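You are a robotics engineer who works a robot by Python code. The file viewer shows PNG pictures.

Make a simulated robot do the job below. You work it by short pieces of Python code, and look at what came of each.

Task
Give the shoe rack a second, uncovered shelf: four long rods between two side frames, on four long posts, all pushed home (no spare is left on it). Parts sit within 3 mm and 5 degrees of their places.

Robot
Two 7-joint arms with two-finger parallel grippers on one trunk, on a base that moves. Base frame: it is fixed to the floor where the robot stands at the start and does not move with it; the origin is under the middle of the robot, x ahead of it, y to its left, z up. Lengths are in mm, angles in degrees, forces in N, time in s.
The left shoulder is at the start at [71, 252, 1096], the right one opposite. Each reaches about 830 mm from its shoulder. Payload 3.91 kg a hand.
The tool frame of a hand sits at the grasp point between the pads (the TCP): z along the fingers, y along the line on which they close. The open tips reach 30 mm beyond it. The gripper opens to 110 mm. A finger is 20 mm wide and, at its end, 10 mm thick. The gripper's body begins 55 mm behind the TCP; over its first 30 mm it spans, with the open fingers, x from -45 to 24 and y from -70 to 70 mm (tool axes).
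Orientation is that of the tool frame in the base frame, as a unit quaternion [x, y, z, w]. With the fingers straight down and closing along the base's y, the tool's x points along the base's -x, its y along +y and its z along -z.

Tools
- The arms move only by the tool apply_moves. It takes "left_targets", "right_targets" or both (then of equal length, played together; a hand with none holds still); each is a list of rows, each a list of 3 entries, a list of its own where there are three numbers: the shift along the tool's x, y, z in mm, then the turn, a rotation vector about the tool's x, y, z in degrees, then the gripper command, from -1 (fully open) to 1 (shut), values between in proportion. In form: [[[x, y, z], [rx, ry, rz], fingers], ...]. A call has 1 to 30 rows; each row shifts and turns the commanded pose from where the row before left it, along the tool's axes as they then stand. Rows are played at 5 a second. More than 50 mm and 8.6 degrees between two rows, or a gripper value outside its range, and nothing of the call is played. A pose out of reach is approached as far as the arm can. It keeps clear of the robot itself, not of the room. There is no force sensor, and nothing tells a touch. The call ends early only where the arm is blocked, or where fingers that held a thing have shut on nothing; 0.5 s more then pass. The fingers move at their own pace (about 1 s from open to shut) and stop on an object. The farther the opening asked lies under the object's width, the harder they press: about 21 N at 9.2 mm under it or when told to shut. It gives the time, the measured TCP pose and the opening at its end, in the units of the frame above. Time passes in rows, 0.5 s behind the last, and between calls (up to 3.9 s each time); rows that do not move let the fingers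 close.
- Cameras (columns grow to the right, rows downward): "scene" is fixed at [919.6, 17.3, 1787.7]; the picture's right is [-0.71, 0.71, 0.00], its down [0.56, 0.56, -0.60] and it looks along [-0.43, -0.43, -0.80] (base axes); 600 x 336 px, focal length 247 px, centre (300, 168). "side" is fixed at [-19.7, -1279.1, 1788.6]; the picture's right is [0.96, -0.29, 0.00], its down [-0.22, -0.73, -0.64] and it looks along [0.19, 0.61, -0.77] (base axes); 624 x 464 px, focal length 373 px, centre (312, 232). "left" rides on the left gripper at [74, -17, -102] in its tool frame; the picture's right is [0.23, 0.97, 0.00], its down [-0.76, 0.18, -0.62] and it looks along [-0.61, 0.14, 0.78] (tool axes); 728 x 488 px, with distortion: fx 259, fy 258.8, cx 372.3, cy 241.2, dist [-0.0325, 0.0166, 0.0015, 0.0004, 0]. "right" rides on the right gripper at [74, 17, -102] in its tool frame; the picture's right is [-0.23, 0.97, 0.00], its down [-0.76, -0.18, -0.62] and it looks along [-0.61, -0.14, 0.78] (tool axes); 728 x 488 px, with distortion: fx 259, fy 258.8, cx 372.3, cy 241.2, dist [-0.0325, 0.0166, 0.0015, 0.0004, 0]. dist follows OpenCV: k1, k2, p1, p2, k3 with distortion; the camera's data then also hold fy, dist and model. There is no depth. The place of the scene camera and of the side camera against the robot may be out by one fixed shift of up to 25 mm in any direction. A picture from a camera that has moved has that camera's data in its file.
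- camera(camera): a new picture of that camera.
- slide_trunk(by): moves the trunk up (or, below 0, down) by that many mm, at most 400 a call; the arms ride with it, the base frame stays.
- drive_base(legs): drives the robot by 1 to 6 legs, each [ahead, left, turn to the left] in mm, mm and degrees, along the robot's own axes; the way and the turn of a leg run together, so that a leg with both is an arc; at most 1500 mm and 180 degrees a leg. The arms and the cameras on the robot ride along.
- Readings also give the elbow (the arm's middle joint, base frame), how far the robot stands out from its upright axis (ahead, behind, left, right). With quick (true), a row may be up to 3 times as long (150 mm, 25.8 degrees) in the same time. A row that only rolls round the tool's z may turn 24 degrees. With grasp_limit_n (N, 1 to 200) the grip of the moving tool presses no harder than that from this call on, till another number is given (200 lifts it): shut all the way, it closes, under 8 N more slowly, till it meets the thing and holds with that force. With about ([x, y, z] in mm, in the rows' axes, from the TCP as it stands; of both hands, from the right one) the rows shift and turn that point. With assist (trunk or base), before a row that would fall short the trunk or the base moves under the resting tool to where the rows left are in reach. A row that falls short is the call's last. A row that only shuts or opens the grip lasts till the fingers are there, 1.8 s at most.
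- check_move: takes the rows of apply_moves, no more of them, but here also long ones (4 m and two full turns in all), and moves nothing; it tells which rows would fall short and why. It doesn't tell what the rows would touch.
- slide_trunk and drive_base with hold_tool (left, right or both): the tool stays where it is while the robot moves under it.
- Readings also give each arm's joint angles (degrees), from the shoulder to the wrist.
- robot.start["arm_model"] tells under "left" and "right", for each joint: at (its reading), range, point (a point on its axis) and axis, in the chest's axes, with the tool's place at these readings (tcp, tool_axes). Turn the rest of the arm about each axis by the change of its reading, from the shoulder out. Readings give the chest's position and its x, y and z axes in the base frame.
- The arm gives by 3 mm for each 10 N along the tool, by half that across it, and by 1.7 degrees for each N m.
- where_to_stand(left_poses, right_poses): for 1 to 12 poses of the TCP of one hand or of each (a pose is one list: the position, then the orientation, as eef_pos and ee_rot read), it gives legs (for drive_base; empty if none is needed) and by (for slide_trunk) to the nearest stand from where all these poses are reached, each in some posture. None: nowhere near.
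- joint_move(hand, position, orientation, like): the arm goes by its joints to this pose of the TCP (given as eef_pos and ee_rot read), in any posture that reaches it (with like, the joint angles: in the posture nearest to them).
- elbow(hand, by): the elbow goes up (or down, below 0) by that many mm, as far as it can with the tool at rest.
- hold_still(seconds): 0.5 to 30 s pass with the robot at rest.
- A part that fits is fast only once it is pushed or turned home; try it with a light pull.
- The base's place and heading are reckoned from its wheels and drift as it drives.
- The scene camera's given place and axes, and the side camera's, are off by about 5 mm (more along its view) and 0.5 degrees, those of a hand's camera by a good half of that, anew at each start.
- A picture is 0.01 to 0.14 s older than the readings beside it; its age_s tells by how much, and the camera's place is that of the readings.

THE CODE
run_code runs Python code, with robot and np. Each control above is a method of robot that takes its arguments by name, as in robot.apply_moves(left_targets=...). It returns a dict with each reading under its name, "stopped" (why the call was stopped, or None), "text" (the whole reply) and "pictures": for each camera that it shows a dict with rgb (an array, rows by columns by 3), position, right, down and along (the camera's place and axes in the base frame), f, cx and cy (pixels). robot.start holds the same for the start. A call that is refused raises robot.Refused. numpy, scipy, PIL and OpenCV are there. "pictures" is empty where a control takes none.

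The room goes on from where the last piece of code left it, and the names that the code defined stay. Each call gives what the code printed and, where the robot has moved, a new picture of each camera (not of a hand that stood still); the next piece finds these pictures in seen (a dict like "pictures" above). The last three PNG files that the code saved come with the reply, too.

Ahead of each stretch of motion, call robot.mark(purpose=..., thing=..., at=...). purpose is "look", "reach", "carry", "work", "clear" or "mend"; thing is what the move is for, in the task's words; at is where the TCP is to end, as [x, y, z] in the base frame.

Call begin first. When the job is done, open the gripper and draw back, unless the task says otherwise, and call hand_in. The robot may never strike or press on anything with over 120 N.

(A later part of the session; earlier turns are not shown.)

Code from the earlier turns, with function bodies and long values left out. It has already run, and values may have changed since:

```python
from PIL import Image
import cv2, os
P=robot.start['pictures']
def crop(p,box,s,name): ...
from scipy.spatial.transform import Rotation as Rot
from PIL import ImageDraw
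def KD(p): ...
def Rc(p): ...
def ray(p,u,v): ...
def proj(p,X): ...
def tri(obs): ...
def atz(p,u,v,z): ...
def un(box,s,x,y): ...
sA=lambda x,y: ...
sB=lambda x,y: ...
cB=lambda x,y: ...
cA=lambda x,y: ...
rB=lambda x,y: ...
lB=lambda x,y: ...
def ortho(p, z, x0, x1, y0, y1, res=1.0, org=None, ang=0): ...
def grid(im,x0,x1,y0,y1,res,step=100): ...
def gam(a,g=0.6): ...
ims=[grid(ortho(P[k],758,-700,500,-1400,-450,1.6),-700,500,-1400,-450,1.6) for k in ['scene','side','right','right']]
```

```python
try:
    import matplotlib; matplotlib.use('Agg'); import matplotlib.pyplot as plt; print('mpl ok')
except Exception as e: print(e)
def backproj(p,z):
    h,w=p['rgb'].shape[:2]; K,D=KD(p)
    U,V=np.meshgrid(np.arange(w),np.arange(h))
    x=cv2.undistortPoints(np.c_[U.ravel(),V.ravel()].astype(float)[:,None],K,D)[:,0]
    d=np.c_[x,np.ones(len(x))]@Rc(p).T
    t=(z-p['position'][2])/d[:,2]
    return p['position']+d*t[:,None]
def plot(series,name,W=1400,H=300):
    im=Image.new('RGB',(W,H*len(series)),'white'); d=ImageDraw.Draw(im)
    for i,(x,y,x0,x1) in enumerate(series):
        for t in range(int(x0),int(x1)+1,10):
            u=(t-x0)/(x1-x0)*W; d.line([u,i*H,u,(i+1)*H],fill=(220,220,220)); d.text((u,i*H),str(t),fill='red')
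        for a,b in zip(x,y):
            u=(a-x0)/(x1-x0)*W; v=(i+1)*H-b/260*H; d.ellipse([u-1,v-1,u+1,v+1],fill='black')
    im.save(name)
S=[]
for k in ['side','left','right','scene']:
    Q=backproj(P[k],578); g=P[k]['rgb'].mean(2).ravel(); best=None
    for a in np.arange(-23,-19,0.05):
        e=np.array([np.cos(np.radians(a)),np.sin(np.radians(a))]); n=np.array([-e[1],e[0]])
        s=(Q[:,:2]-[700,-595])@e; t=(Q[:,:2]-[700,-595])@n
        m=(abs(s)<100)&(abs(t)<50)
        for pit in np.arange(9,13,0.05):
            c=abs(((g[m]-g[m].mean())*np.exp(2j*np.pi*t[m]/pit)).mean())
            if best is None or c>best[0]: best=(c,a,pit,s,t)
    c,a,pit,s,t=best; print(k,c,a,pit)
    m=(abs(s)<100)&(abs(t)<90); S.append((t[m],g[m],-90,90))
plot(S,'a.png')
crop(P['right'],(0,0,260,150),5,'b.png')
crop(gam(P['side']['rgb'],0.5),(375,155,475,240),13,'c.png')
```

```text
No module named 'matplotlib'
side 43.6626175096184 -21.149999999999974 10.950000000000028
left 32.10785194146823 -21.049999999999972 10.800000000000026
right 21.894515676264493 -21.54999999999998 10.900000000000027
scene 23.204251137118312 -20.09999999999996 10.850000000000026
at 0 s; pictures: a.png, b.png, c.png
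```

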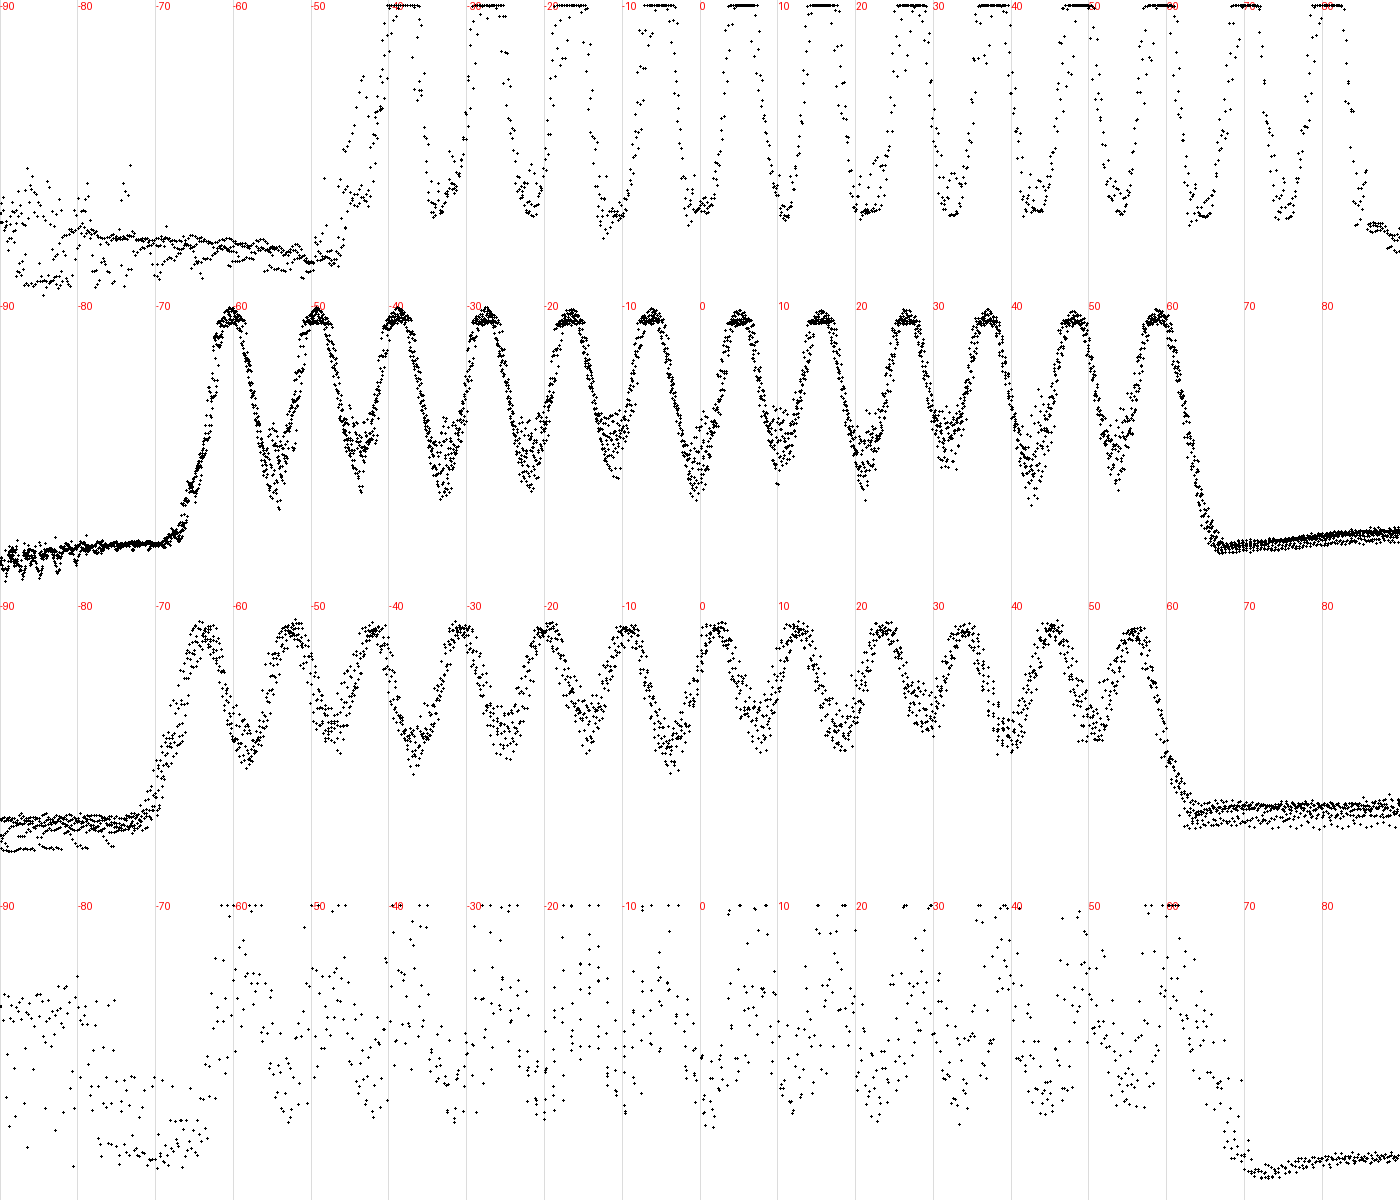

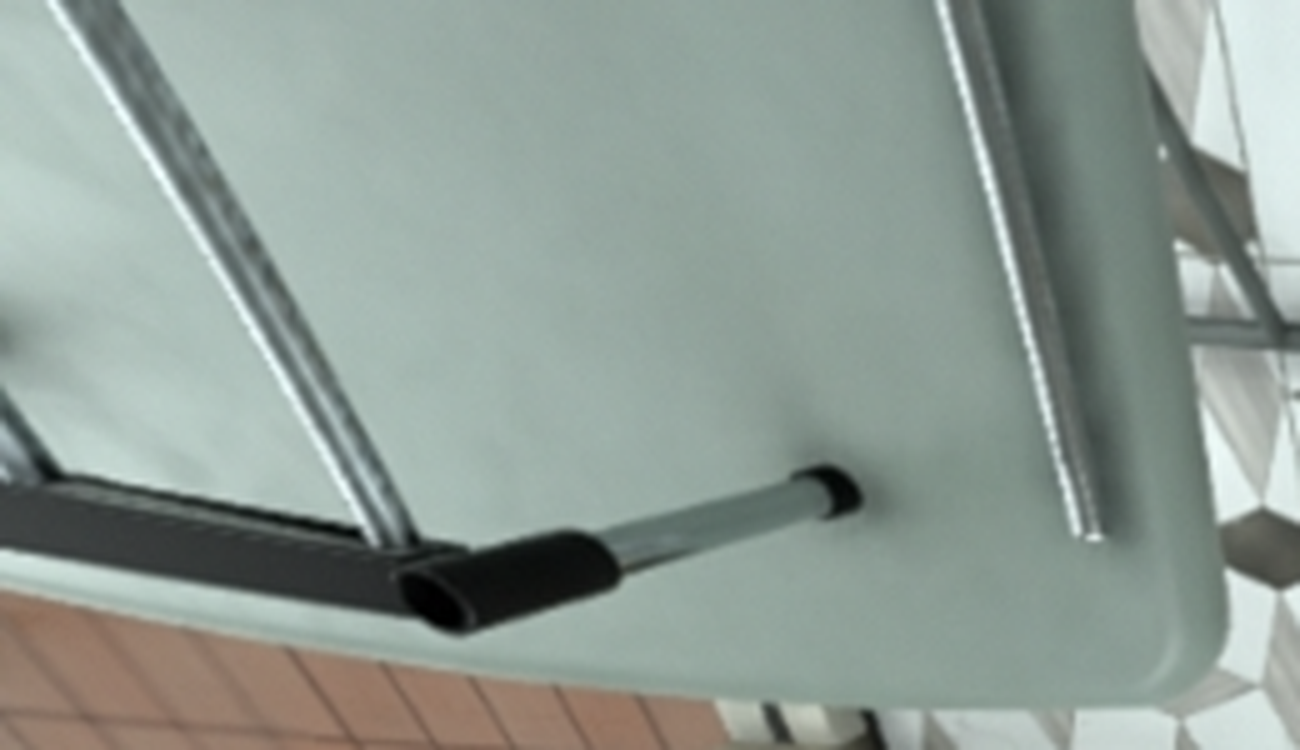

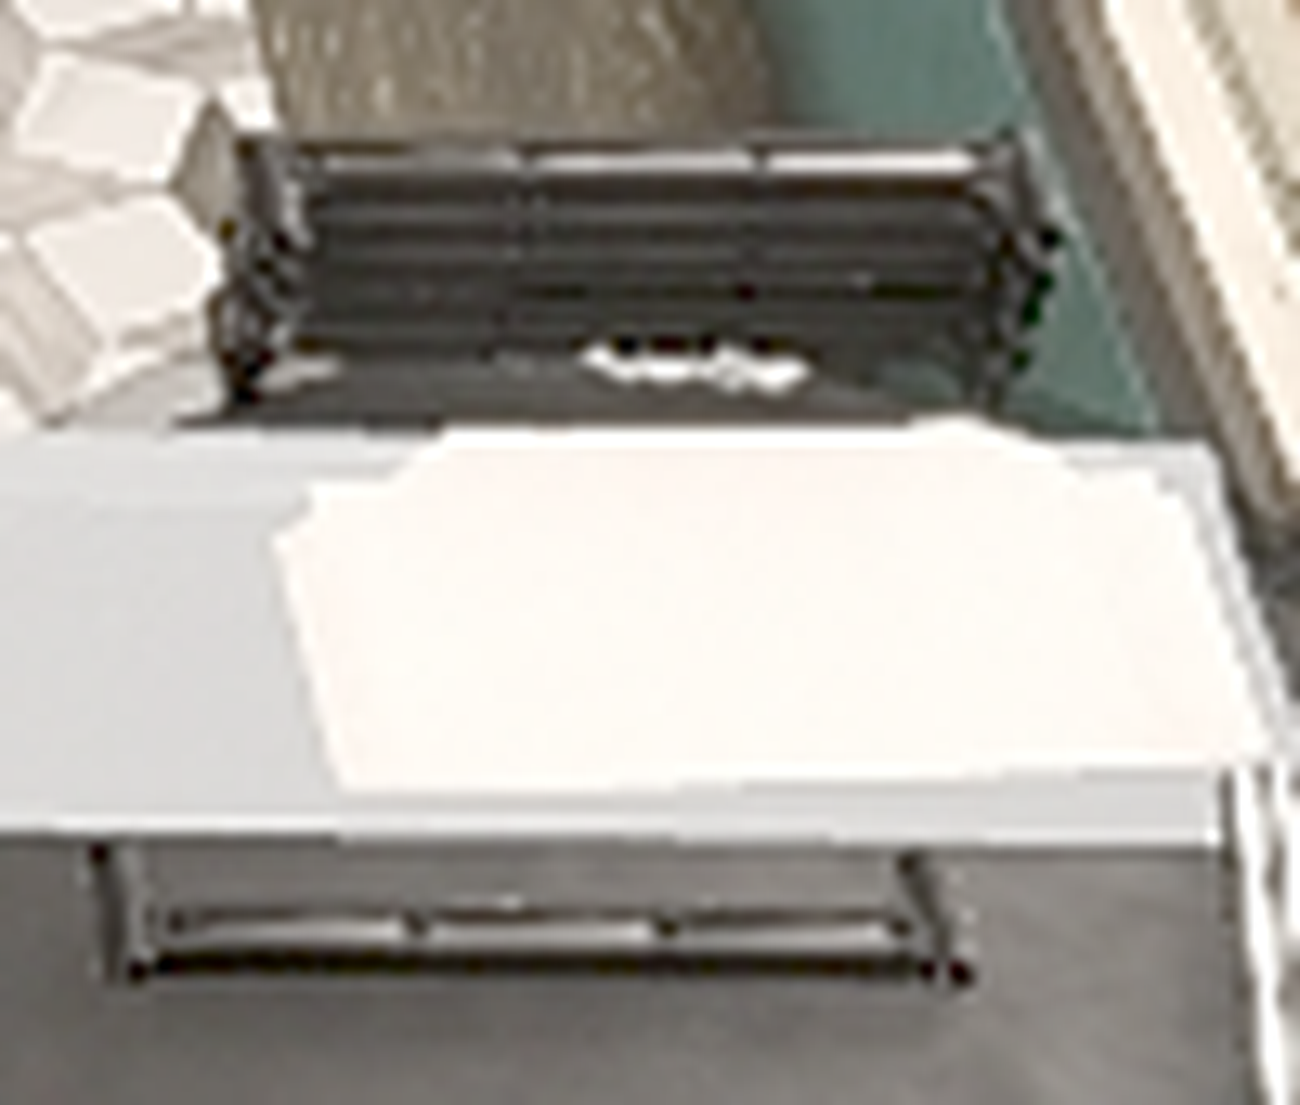

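```python
def aty(p,u,v,y):
    o,d=ray(p,u,v); return o+d*(y-o[1])/d[1]
for n,(u,v) in dict(knee=(267,236),kneefront=(279,236),hip=(200,198),ankle=(254,277),toe=(276,280),belly=(236,176),chestfront=(262,130)).items():
    print(n,aty(P['side'],u,v,-140))
crop(P['side'],(140,0,420,300),4.5,'a.png')
crop(P['scene'],(350,20,600,280),5,'b.png')
AM=robot.start['arm_model']
def fk(side,q,full=False):
    m=AM[side]; R=np.eye(3); t=np.zeros(3); pts=[];axs=[]
    for i in range(7):
        a=np.array(m['axis'][i]); a=a/np.linalg.norm(a); p=np.array(m['point'][i])
        pts.append(R@p+t); axs.append(R@a)
        Ri=cv2.Rodrigues(a*np.radians(q[i]-m['at'][i]))[0]
        t=R@(p-Ri@p)+t; R=R@Ri
    pos=R@np.array(m['tcp'])+t; Rt=R@np.array(m['tool_axes']).T
    return (pos,Rt,np.array(pts),np.array(axs)) if full else (pos,Rt)
for s in ['left','right']:
    pos,Rt,pts,axs=fk(s,np.zeros(7),True); print(s,pos,'\n',Rt,'\n',np.c_[pts,axs])
def quat(R): return Rot.from_matrix(R).as_quat().tolist()
def Rz(a): return Rot.from_euler('z',a,degrees=True).as_matrix()
def Ry(a): return Rot.from_euler('y',a,degrees=True).as_matrix()
def Rx(a): return Rot.from_euler('x',a,degrees=True).as_matrix()
DOWN=np.diag([-1.,1,-1])
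r=robot.where_to_stand(right_poses=[[900,-510,600]+quat(Rz(61)@DOWN)],left_poses=[[900,-510,600]+quat(Rz(-119)@DOWN)])
print(r)
r=robot.where_to_stand(right_poses=[[720,-540,600]+quat(Rz(-21)@DOWN)])
print(r)
r=robot.check_move(right_targets=[[[-100,0,600],[0,0,0],-1]])
print(r)
```

```text
knee [  99.9 -140.   413.1]
kneefront [ 157.1 -140.   392.9]
hip [-141.5 -140.   736.9]
ankle [  -0.5 -140.   102.1]
toe [ 114.  -140.    20.7]
belly [  14.3 -140.   812.7]
chestfront [ 136.9 -140.   998.7]
left [  19.9  252.  -830.1] 
 [[-1. -0.  0.]
 [-0.  1.  0.]
 [-0. -0. -1.]] 
 [[  20.   182.     0.     0.    -1.     0. ]
 [  20.   252.     0.     1.     0.    -0. ]
 [  20.   252.   -99.8    0.    -0.     1. ]
 [  50.   252.  -332.8    0.    -1.    -0. ]
 [  20.   252.  -431.1    0.    -0.     1. ]
 [  20.   252.  -640.     0.    -1.    -0. ]
 [  20.   252.  -695.1   -0.    -0.     1. ]]
right [  19.9 -252.  -830. ] 
 [[-1.  0. -0.]
 [ 0.  1. -0.]
 [ 0. -0. -1.]] 
 [[  20.  -182.     0.     0.    -1.     0. ]
 [  20.  -252.     0.    -1.     0.     0. ]
 [  20.  -252.   -99.9   -0.     0.    -1. ]
 [  50.  -252.  -332.8   -0.    -1.    -0. ]
 [  20.  -252.  -431.1   -0.     0.    -1. ]
 [  19.9 -251.9 -640.    -0.    -1.    -0. ]
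 [  20.  -252.  -695.    -0.    -0.    -1. ]]
{'stopped': None, 'text': 'legs: [[675.0, -975.0, 0.0], [0.0, 0.0, 60.0]]\nby: -200.0', 'legs': [[675.0, -975.0, 0.0], [0.0, 0.0, 60.0]], 'by': -200.0, 'pictures': {}}
{'stopped': None, 'text': 'legs: [[150.0, -75.0, 0.0]]\nby: -200.0', 'legs': [[150.0, -75.0, 0.0]], 'by': -200.0, 'pictures': {}}
{'stopped': None, 'text': 'every row is in reach', 'every row is in reach': '', 'pictures': {}}
at 0 s; pictures: scene, side, a.png, b.png
```

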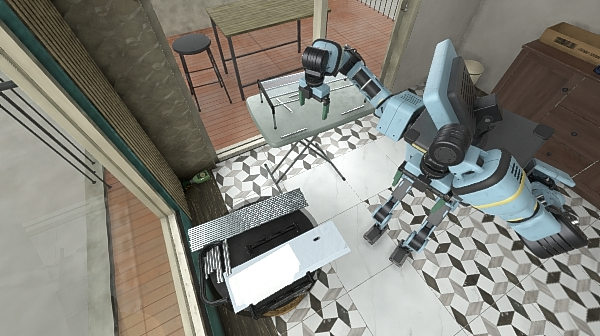

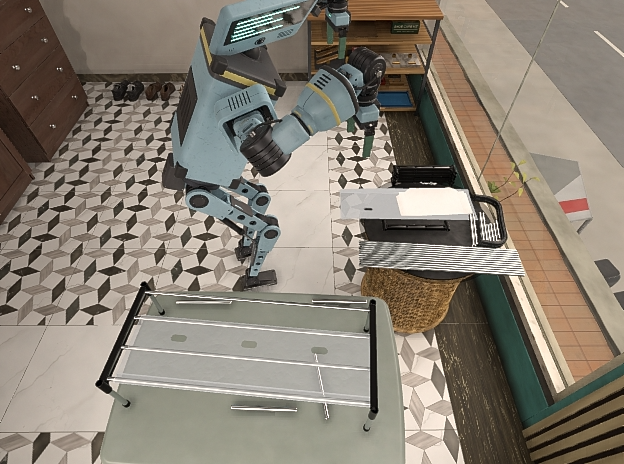

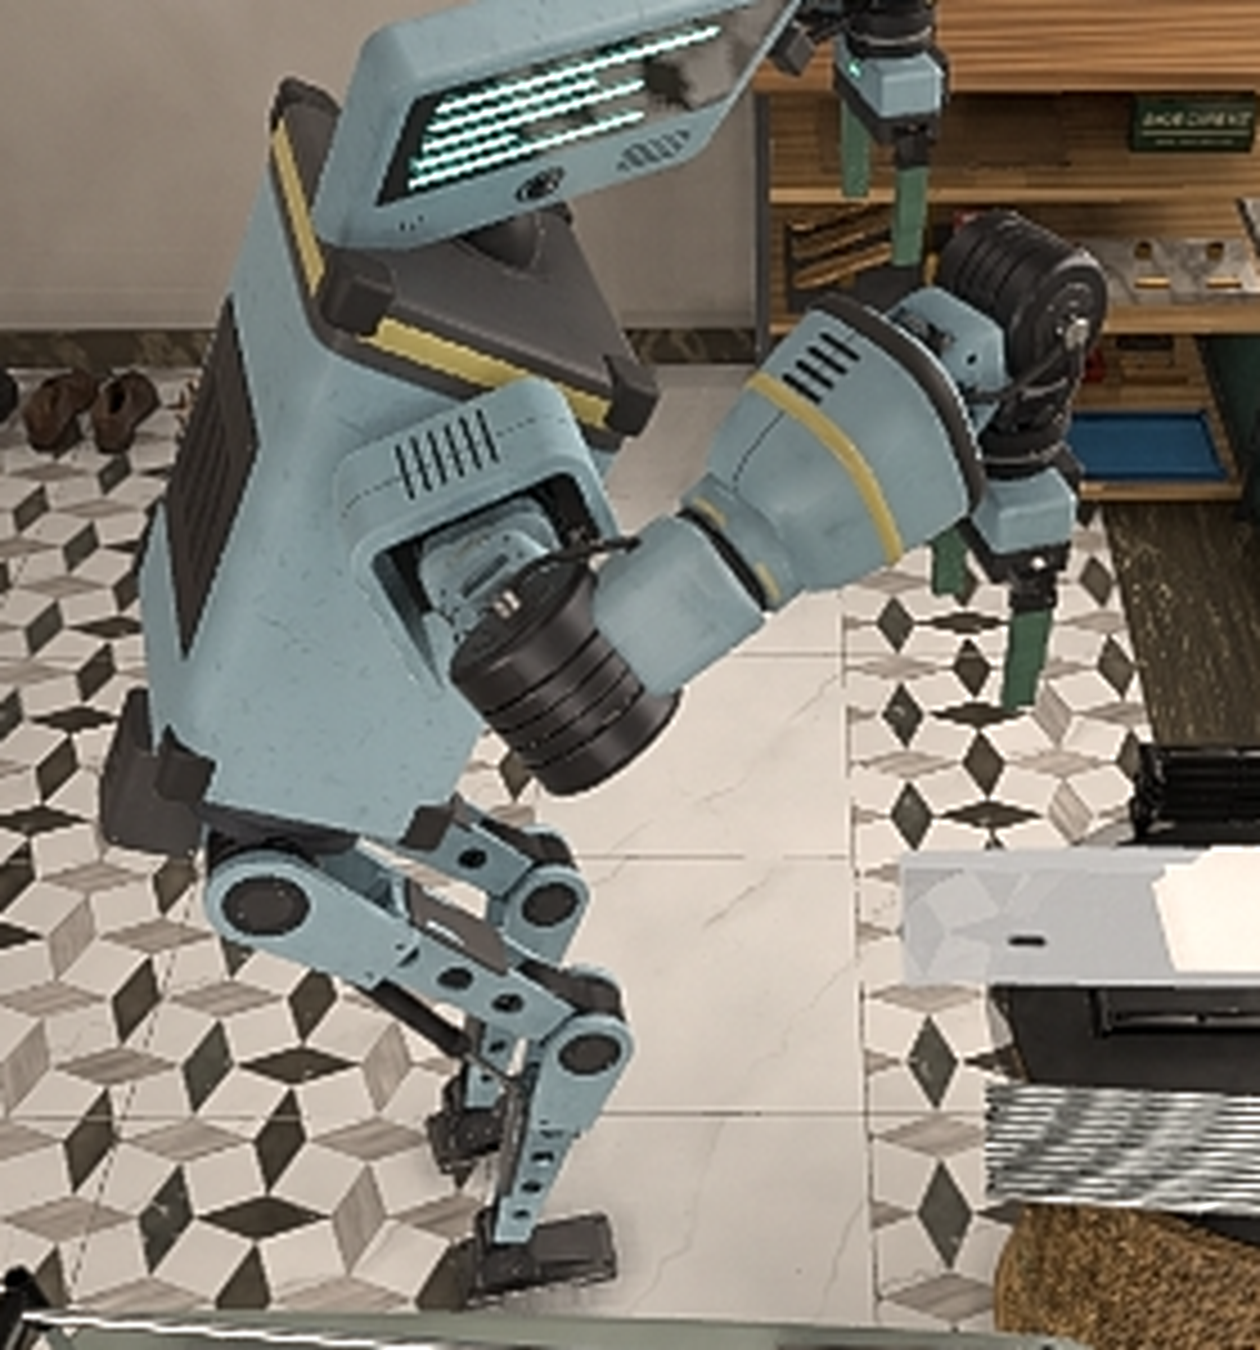

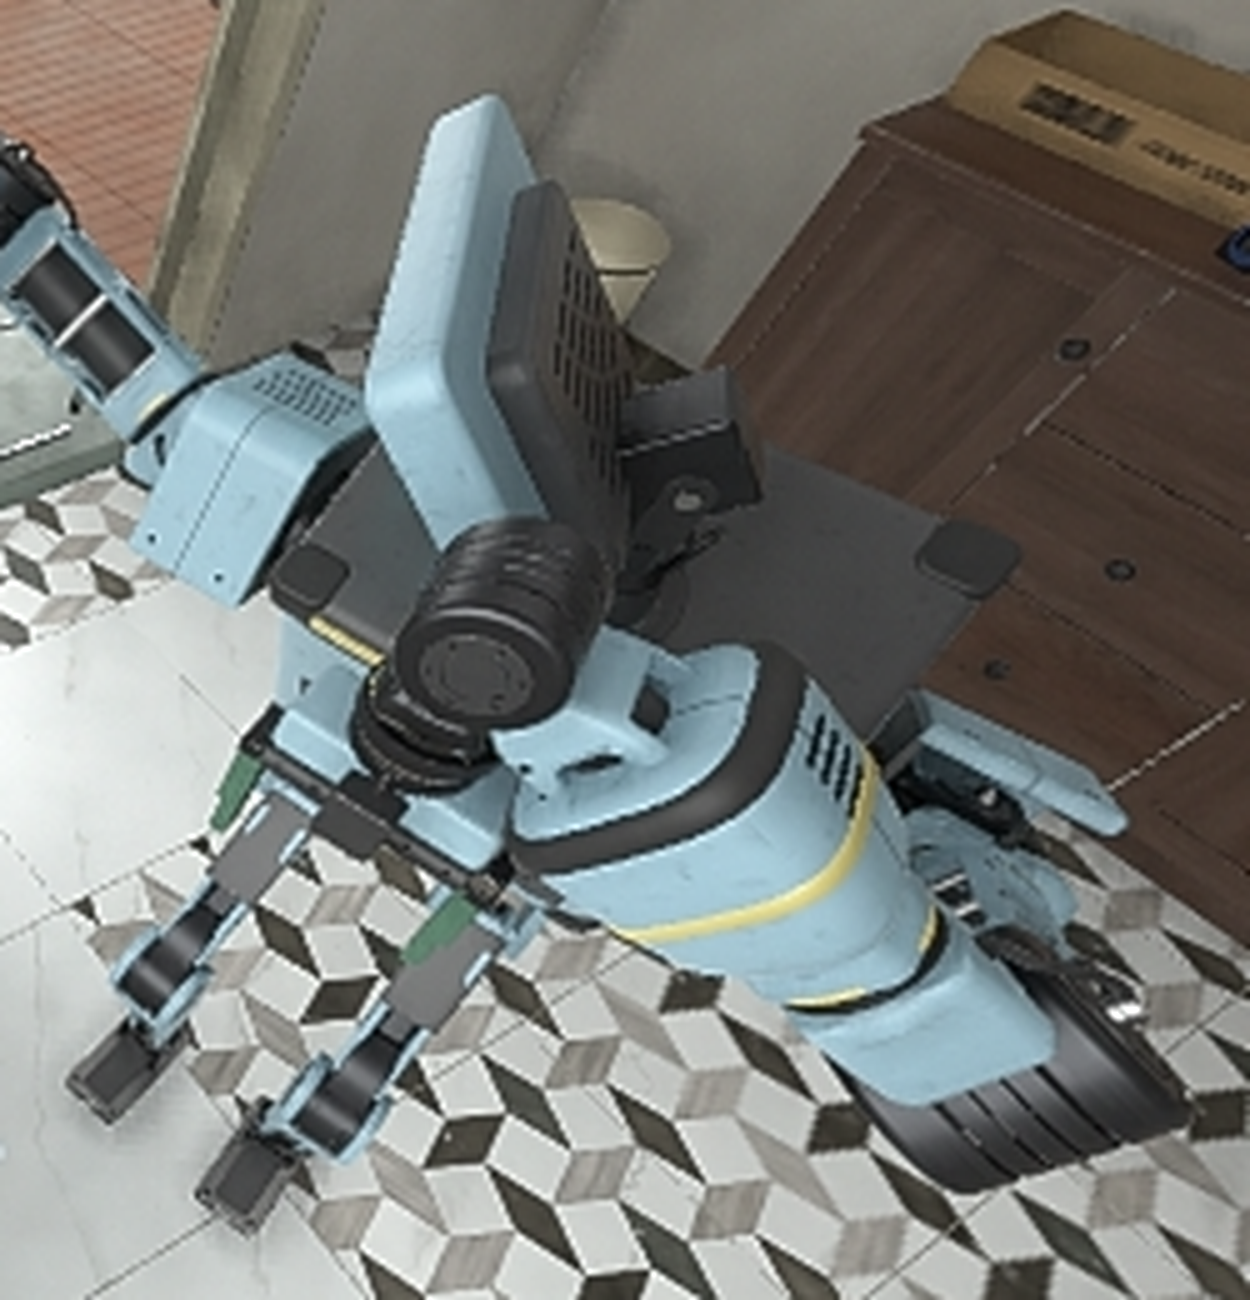

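```python
RA=-17.
def W(x,y,z=0): return Rz(RA)@np.array([x,y,z],float)
def Wi(p): return Rz(-RA)@np.array(p,float)
def overlay(p,box,s,polys=(),pts=(),name=None,g=1.0,cols=None):
    a=p['rgb'] if g==1 else gam(p['rgb'],g)
    im=Image.fromarray(a).crop(box); im=im.resize((int(im.width*s),int(im.height*s)),Image.BICUBIC); d=ImageDraw.Draw(im)
    C=cols or [(255,0,0),(0,255,0),(0,128,255),(255,255,0),(255,0,255),(0,255,255)]
    for i,L in enumerate(polys):
        uv=(proj(p,L)+0.5-box[:2])*s; d.line([tuple(x) for x in uv],fill=C[i%len(C)])
    for X in pts:
        u,v=((proj(p,X)+0.5-box[:2])*s)[0]; d.line([u-5,v,u+5,v],fill='red'); d.line([u,v-5,u,v+5],fill='red')
    if name: im.save(name)
    return im
def circ(c,r,n=(0,0,1),N=48):
    n=np.array(n,float);n/=np.linalg.norm(n); a=np.cross(n,[1,0,0] if abs(n[0])<.9 else [0,1,0]); a/=np.linalg.norm(a); b=np.cross(n,a)
    t=np.linspace(0,2*np.pi,N); return np.array(c)+r*(np.outer(np.cos(t),a)+np.outer(np.sin(t),b))
c=np.array([768,-392])
overlay(P['side'],(330,150,540,350),5,[circ([*c,z],r) for z,r in [(570,300),(560,272),(400,215),(250,200),(0,200)]],name='a.png',g=0.7)
c=np.array([750,-412])
overlay(P['right'],(320,70,560,300),4,[circ([*c,z],r) for z,r in [(570,300),(560,272),(400,215),(250,200),(0,200)]],name='b.png',g=0.7)
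for n,p in dict(tabA=(-290,-545,0),tabB=(340,-735,0),ctr=(750,-412,0),post=(903,-511,0),cov1=(459,-101,0),cov2=(402,-275,0),foot=(-220,-590,0),foot2=(240,-700,0)).items(): print(n,Wi(p))
```

```text
tabA [-118. -606.    0.]
tabB [ 540.  -603.5    0. ]
ctr [ 837.7 -174.7    0. ]
post [1012.9 -224.7    0. ]
cov1 [468.5  37.6   0. ]
cov2 [ 464.8 -145.5    0. ]
foot [ -37.9 -628.5    0. ]
foot2 [ 434.2 -599.2    0. ]
at 0 s; pictures: a.png, b.png
```

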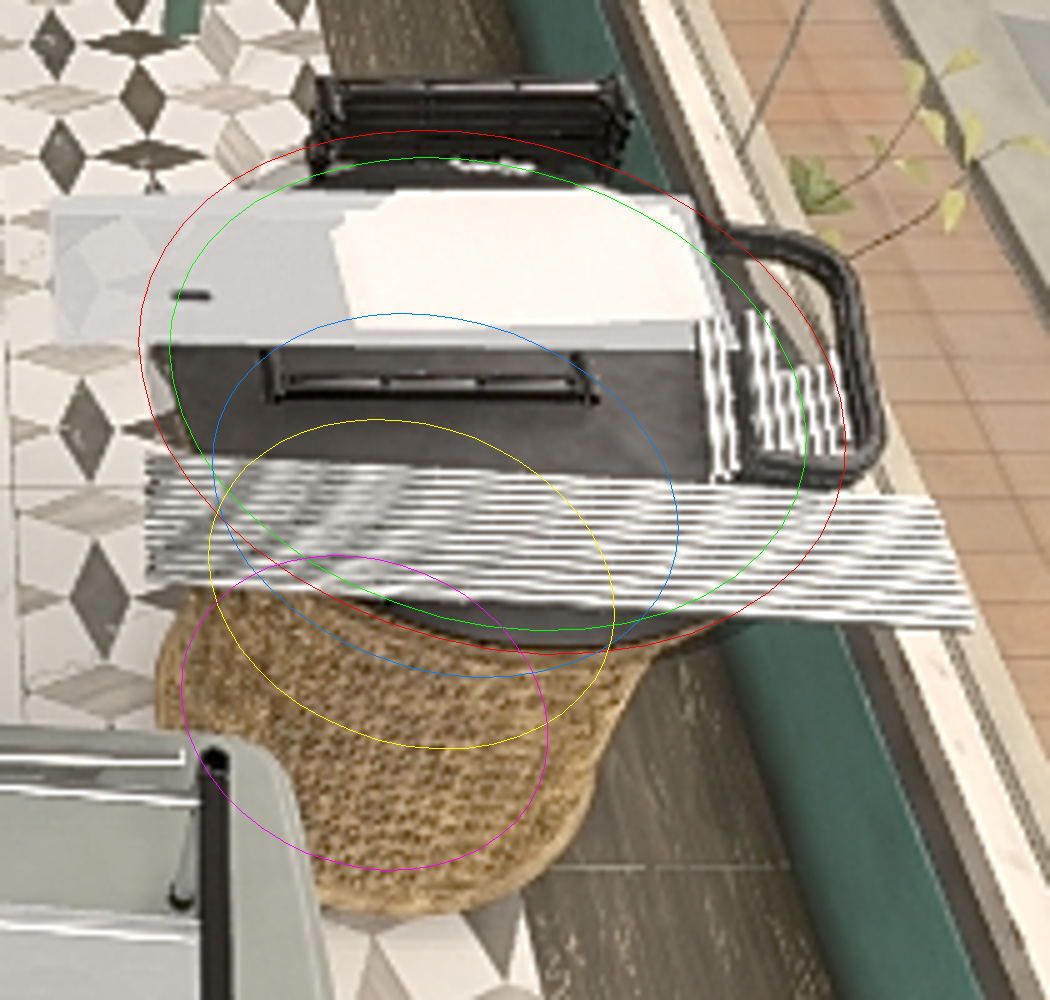

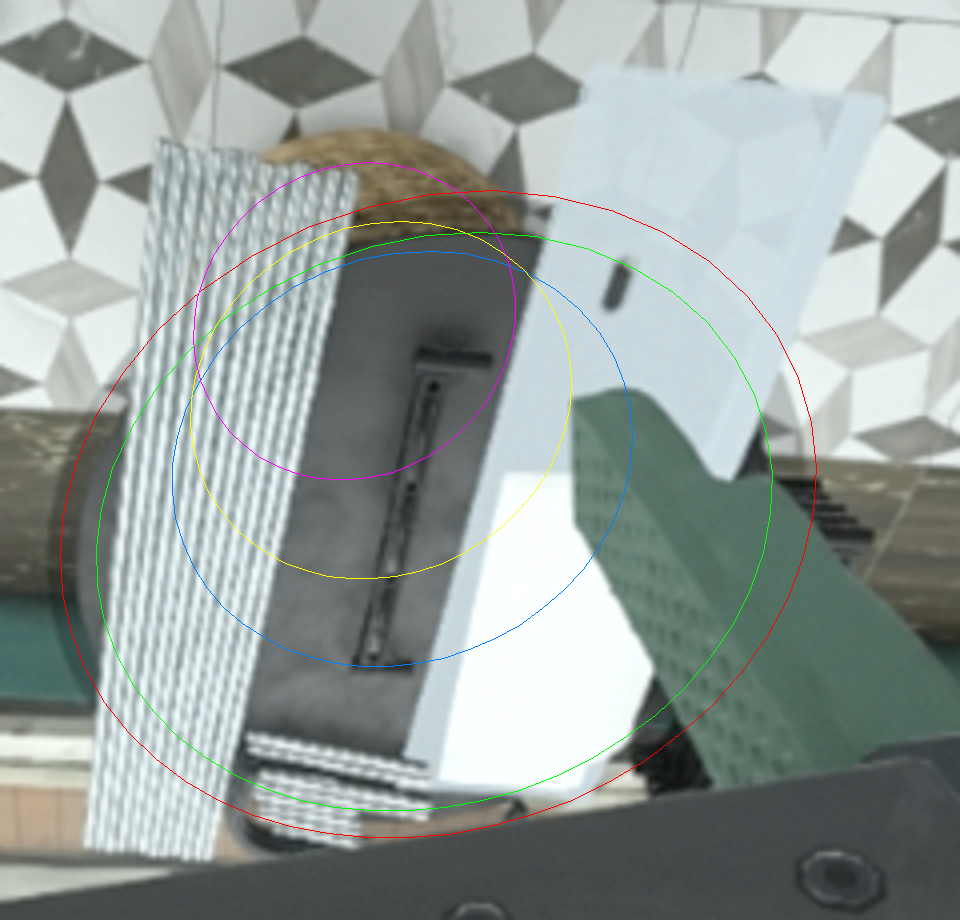

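```python
def pose(r,side): return np.array(r[side+'_eef_pos'],float),Rot.from_quat(r[side+'_ee_rot']).as_matrix()
CAM={}
for s,sg in [('left',-1),('right',1)]:
    al=np.array([-0.6074,-0.1419*sg,0.7817]); al/=np.linalg.norm(al)
    ri=np.array([-0.2274*sg,0.9738,0]); ri-=al*(ri@al); ri/=np.linalg.norm(ri)
    CAM[s]=(np.array([74,17.*sg,-102]),np.c_[ri,np.cross(al,ri),al])
    p,R=pose(robot.start,s); print(R.T@(P[s]['position']-p)); print(1000*R.T@Rc(P[s]))
def toolpic(pic,side,p=np.zeros(3),R=np.eye(3)):
    q=dict(pic); t,M=CAM[side]; q['position']=p+R@t; M=R@M; q['right'],q['down'],q['along']=M.T; return q
def fing(y): return [np.array([[10,y,-55],[10,y,30],[-10,y,30],[-10,y,-55]]),np.array([[10,y,30],[10,y+10*np.sign(y),30],[10,y+10*np.sign(y),0]])]
a=overlay(toolpic(P['right'],'right'),(440,150,580,290),6,fing(55)); b=overlay(toolpic(P['right'],'right'),(170,190,310,330),6,fing(-55))
c=overlay(toolpic(P['left'],'left'),(430,190,570,330),6,fing(55)); d=overlay(toolpic(P['left'],'left'),(160,150,300,290),6,fing(-55))
Image.fromarray(np.vstack([np.hstack([b,a]),np.hstack([d,c])])).save('a.png')
```

```text
[  72.8  -17.9 -102.1]
[[ 227.6 -762.8 -605.2]
 [ 973.8  177.3  142.7]
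 [  -1.6 -621.8  783.2]]
[  72.8   17.4 -103.4]
[[-226.4 -761.  -607.9]
 [ 974.  -177.  -141.1]
 [  -0.2 -624.1  781.3]]
at 0 s; pictures: a.png
```

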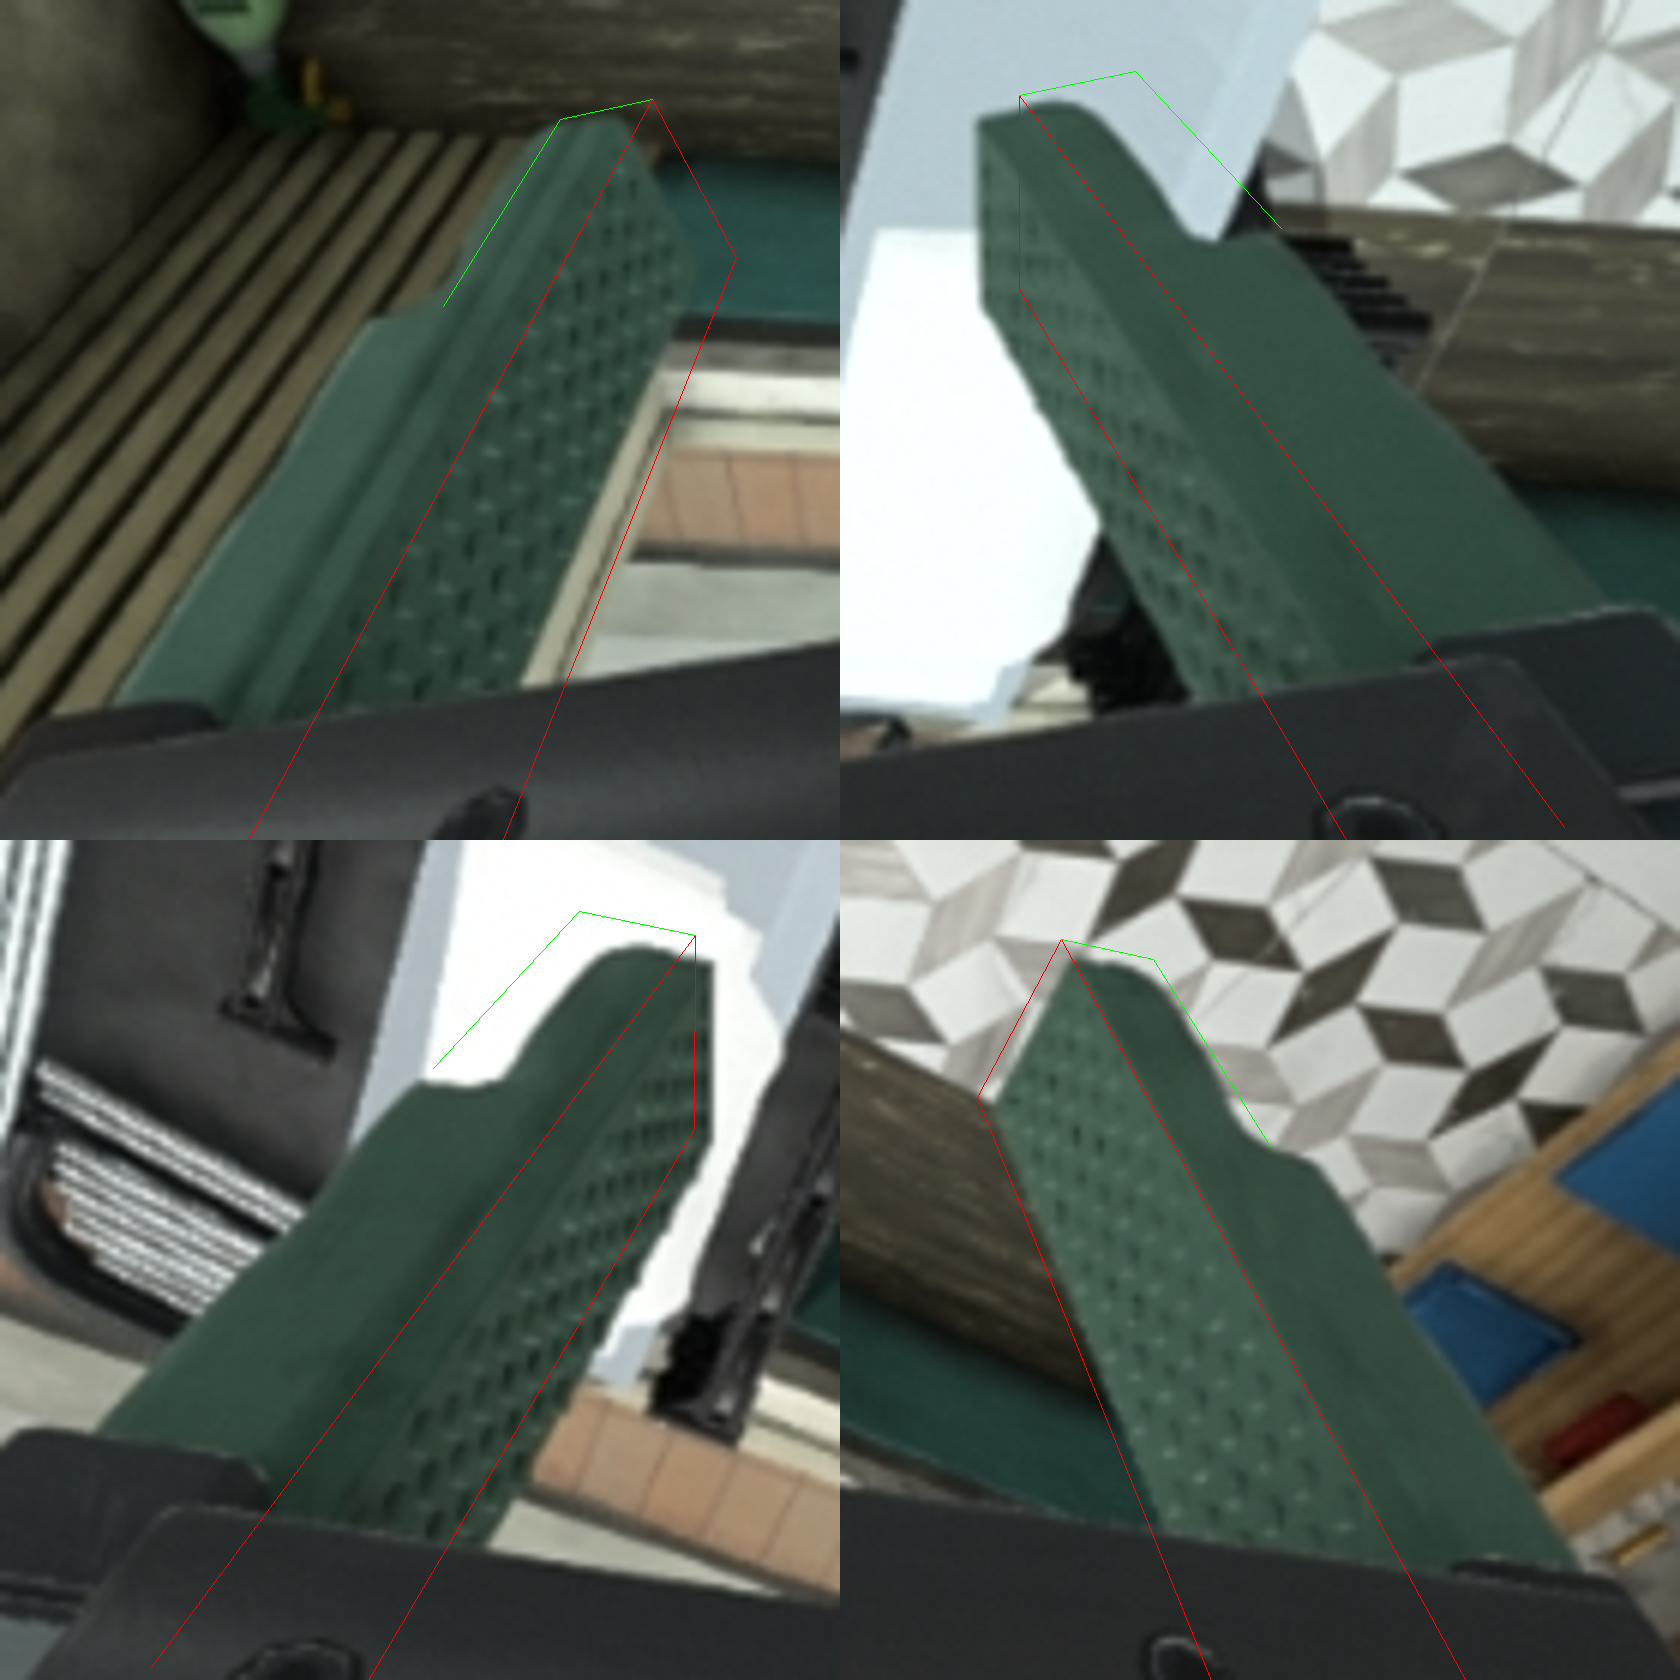

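```python
import pickle, time
def unit(v): v=np.array(v,float); return v/np.linalg.norm(v)
def rv(v): return cv2.Rodrigues(np.radians(np.array(v,float)))[0]
def logR(R): return np.degrees(Rot.from_matrix(R).as_rotvec())
def frame(z,x):
    z=unit(z); x=np.array(x,float); x=unit(x-z*(x@z)); return np.c_[x,np.cross(z,x),z]
def dirW(a,el=0): return W(np.cos(np.radians(a))*np.cos(np.radians(el)),np.sin(np.radians(a))*np.cos(np.radians(el)),np.sin(np.radians(el)))
UP=np.array([0,0,1.])
def chest_at(xr,yr,hd,dz=0):
    R=Rz(hd+RA); return W(xr,yr,0)+R@np.array([51,0,1106.5+dz]),R@Ry(30)
def chest(r): return np.array(r['chest position'],float),np.array(r['chest axes'],float).T
LIM=np.array(AM['left']['range'])
def ikstep(side,q,p,R,ch,it=30,null=0.02):
    pc=ch[1].T@(p-ch[0]); Rt=ch[1].T@R; q=np.array(q,float); mid=LIM.mean(1); hw=(LIM[:,1]-LIM[:,0])/2
    for k in range(it):
        pos,Rf,pts,axs=fk(side,q,True)
        e=np.r_[pc-pos,200*cv2.Rodrigues(Rt@Rf.T)[0].ravel()]
        if np.linalg.norm(e)<0.1 and k>0: break
        J=np.vstack([np.cross(axs,pos-pts).T,200*axs.T])
        u=(q-mid)/hw; w=np.clip(1-u**8,0.02,1)
        Jp=(J*w).T@np.linalg.inv((J*w)@J.T+25*np.eye(6))
        dq=Jp@e
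        if k==0: dq+=(np.eye(7)-Jp@J)@(-null*u**3)
        dq*=min(1,0.3/max(1e-9,abs(dq).max()))
        q=np.clip(q+np.degrees(dq),LIM[:,0],LIM[:,1])
    return q,np.linalg.norm(e),ch[0]+ch[1]@pts[3]
def iksols(side,p,R,ch,n=30,seed=0):
    rg=np.random.default_rng(seed); out=[]
    for i in range(n):
        q,e,el=ikstep(side,rg.uniform(LIM[:,0],LIM[:,1]),p,R,ch,60)
        if e<1: out.append((np.minimum(q-LIM[:,0],LIM[:,1]-q).min(),q,el))
    return sorted(out,key=lambda x:-x[0])
ch=chest_at(511,292,-70,-120)
for nm,a in [('tip right',-101.5),('tip left',78.5)]:
    R=frame(dirW(a,-70),dirW(a)); p=W(1013,-225,577)-25*R[:,2]
    print(nm)
    for m,q,el in iksols('left',p,R,ch)[:6]: print('  ',round(m),q,Wi(el))
```

```text
tip right
   45 [  80.8   35.1  -53.1   66.6 -119.4   67.7  -10.5] [1012.3  154.   809.5]
   34 [  74.1   29.5  -36.8   66.6 -130.1   74.7  -15.6] [987.5 153.2 779. ]
   15 [  68.1   17.7  -13.2   66.6 -148.6   83.8  -26.4] [935.4 139.6 743.5]
   6 [ 80.4 -17.5  52.3  66.6 -28.3 -85.  113.1] [787.9  41.6 783.7]
   3 [113.9 -20.3 118.   66.6 106.1  57.8 -89.4] [794.9 -15.8 928.5]
   2 [ 80.8  35.2 -53.2  66.6  60.7 -67.6 169.6] [1012.5  153.9  809.8]
tip left
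at 0 s; pictures: none, as the robot has not moved
```

```python
LOG=[]; PICS=[]; ST={'r':robot.start}; cmd={s:pose(robot.start,s) for s in ['left','right']}; grip={'left':-1.,'right':-1.}
def G(gap): return float(np.clip(1-gap/55.,-1,1))
def fkw(r,side):
    c,Rch=chest(r); p,R=fk(side,r[side+'_joint angles']); U,_,Vt=np.linalg.svd(Rch@R); return c+Rch@p,U@Vt
STANCE=[0]
def keep(r,tag=''):
    if 'left_eef_pos' in r: ST['r']=r; LOG.append({k:v for k,v in r.items() if k!='pictures'})
    ids={}
    for k,p in r.get('pictures',{}).items():
        p=dict(p); p['cam']=k; p['tag']=tag; p['log']=len(LOG)-1; p['stance']=STANCE[0]; p['id']=len(PICS)
        if k in cmd: p['cmd']=(cmd[k][0].copy(),cmd[k][1].copy())
        ids[k]=len(PICS); PICS.append(p)
    return ids
def status(r=None):
    r=r or ST['r']; print('t',r['clock'],'stopped:',r['stopped'],'| base',Wi([*r['robot x, y, heading'][:2],0])[:2],round(r['robot x, y, heading'][2]-RA,1),'chest',Wi(r['chest position']),'trunk',r['trunk travel left (down, up)'])
    for s in cmd:
        p,R=pose(r,s)
        print(' ',s,'room',Wi(p),'off cmd',Wi(p-cmd[s][0]),np.round(Wi(logR(R@cmd[s][1].T)),2).tolist(),'gap',r[s+'_finger_gap'],'q',np.round(r[s+'_joint angles']).astype(int),'elbow',np.round(Wi(r[s+'_elbow'])))
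def resync(sides=('left','right')):
    for s in sides:
        p,R=pose(ST['r'],s); cmd[s]=(p,R)
def snap(*cams,tag=''):
    out=[]
    for c in cams: out.append(PICS[keep(robot.camera(camera=c),tag)[c]])
    print('pics',[(p['cam'],p['id']) for p in out])
    return out if len(out)>1 else out[0]
def arc_to(xr,yr,hd,frm=None):
    x,y,h=frm or ST['r']['robot x, y, heading']; d=Rz(-h)@(W(xr,yr)-[x,y,0]); t=(hd+RA-h+180)%360-180
    k=1 if abs(t)<1e-3 else np.radians(t/2)/np.sin(np.radians(t/2))
    v=Rz(-t/2)@d*k; return [float(v[0]),float(v[1]),float(t)]
def drive(legs,**kw):
    r=robot.drive_base(legs=legs,**kw); STANCE[0]+=1; ST['r']=r; resync(); ids=keep(r,'drive'); status(); print(ids); return r
def slide(by,**kw):
    r=robot.slide_trunk(by=by,**kw); ST['r']=r; resync(); keep(r,'slide'); status(); return r
print(keep(robot.start,'start'))
leg=arc_to(511,292,-70); print(leg)
robot.mark(purpose='reach',thing='long post',at=W(1013,-225,600).tolist())
r=drive([leg]); print(r['text'])
```

```text
{'scene': 0, 'right': 1, 'left': 2, 'side': 3}
[358.1079420478692, 536.9023988777698, -86.9]
t 5.3 stopped: None | base [499.8 279.5] -69.4 chest [ 515.7  230.7 1106.4] trunk [-361.0, 154.0]
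  left room [ 632.4 -128.8 1215.6] off cmd [0. 0. 0.] [0.0, 0.0, 0.0] gap 110.0 q [148   4 -72  75 -66 115 -99] elbow [ 859.   32. 1262.]
  right room [ 146.6 -203.2 1176.7] off cmd [0. 0. 0.] [0.0, 0.0, 0.0] gap 110.1 q [  46  111   15  102  119 -114   18] elbow [  -5.   25. 1227.]
{}
clock: 5.3
left_eef_pos: [567.1, -308.1, 1215.6]
left_ee_rot: [0.686, 0.728, 0.0, 0.001]
left_finger_gap: 110.0
left_joint angles: [148.3, 4.4, -71.5, 75.0, -65.5, 115.2, -99.2]
left_elbow: [830.4, -220.6, 1262.0]
right_eef_pos: [80.8, -237.2, 1176.7]
right_ee_rot: [0.686, 0.728, 0.0, 0.0]
right_finger_gap: 110.1
right_joint angles: [45.8, 111.4, 15.0, 101.9, 119.3, -114.3, 18.2]
right_elbow: [2.3, 25.7, 1226.8]
trunk travel left (down, up): [-361.0, 154.0]
robot x, y, heading: [559.7, 121.2, -86.4]
stands out: [478.0, 304.0, 321.0, 632.0]
chest position: [560.6, 69.9, 1106.4]
chest axes: [[0.0514, -0.8644, -0.5001], [0.9983, 0.0591, 0.0005], [0.0291, -0.4993, 0.866]]
cut short: leg 1
at 5 s; pictures: scene, right, left, side
```

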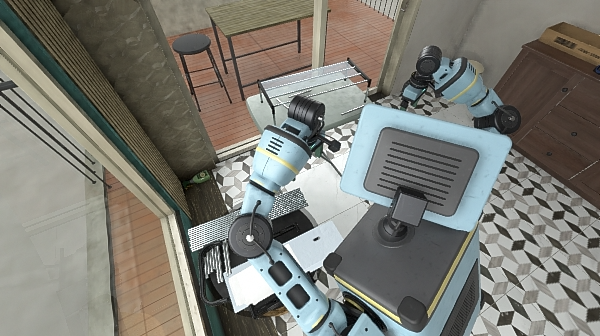

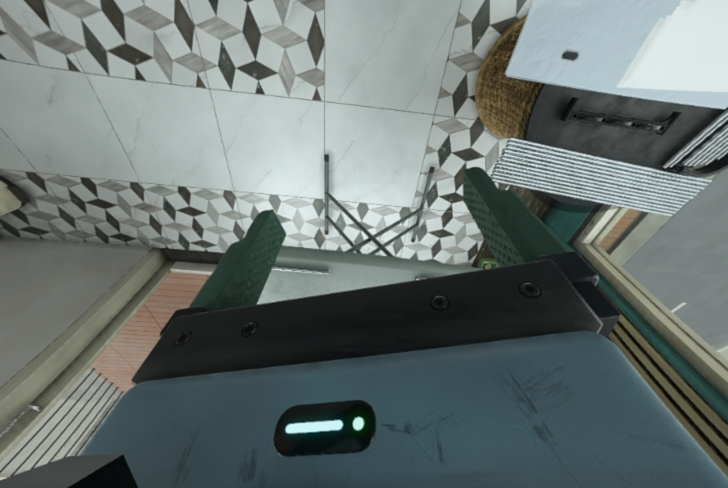

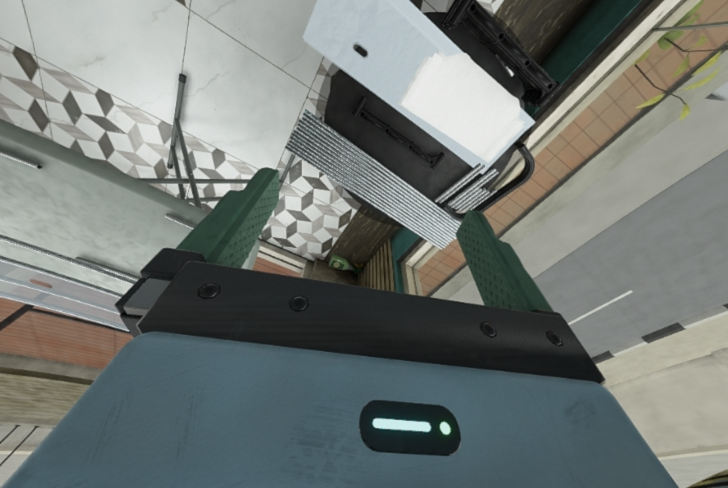

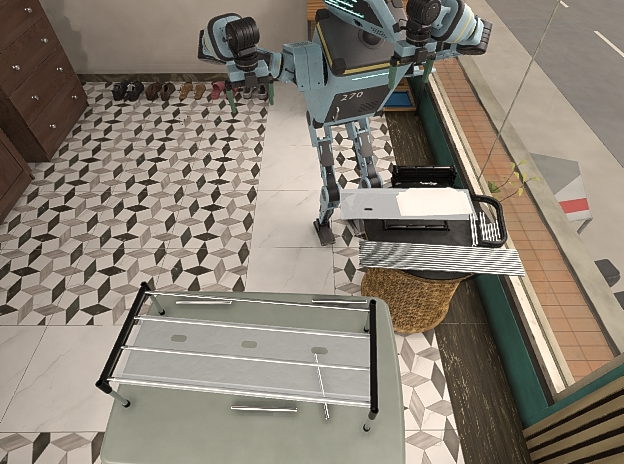

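```python
def grab(tag=''):
    ids=keep({'pictures':seen},tag); print(ids); return {k:PICS[i] for k,i in ids.items()}
Q=grab('stance1')
def diff(a,b,box,s,name):
    A=a['rgb'].astype(int);B=b['rgb'].astype(int)
    crop(np.clip(128+2*(B*A.mean()/B.mean()-A),0,255).astype(np.uint8),box,s,name)
diff(P['side'],Q['side'],(300,140,540,340),4,'a.png')
crop(gam(Q['left']['rgb'],0.6),(340,0,570,250),5.5,'b.png')
crop(gam(Q['right']['rgb'],0.6),(540,60,728,200),7,'c.png')
```

```text
{'scene': 4, 'right': 5, 'left': 6, 'side': 7}
at 5 s; pictures: a.png, b.png, c.png
```

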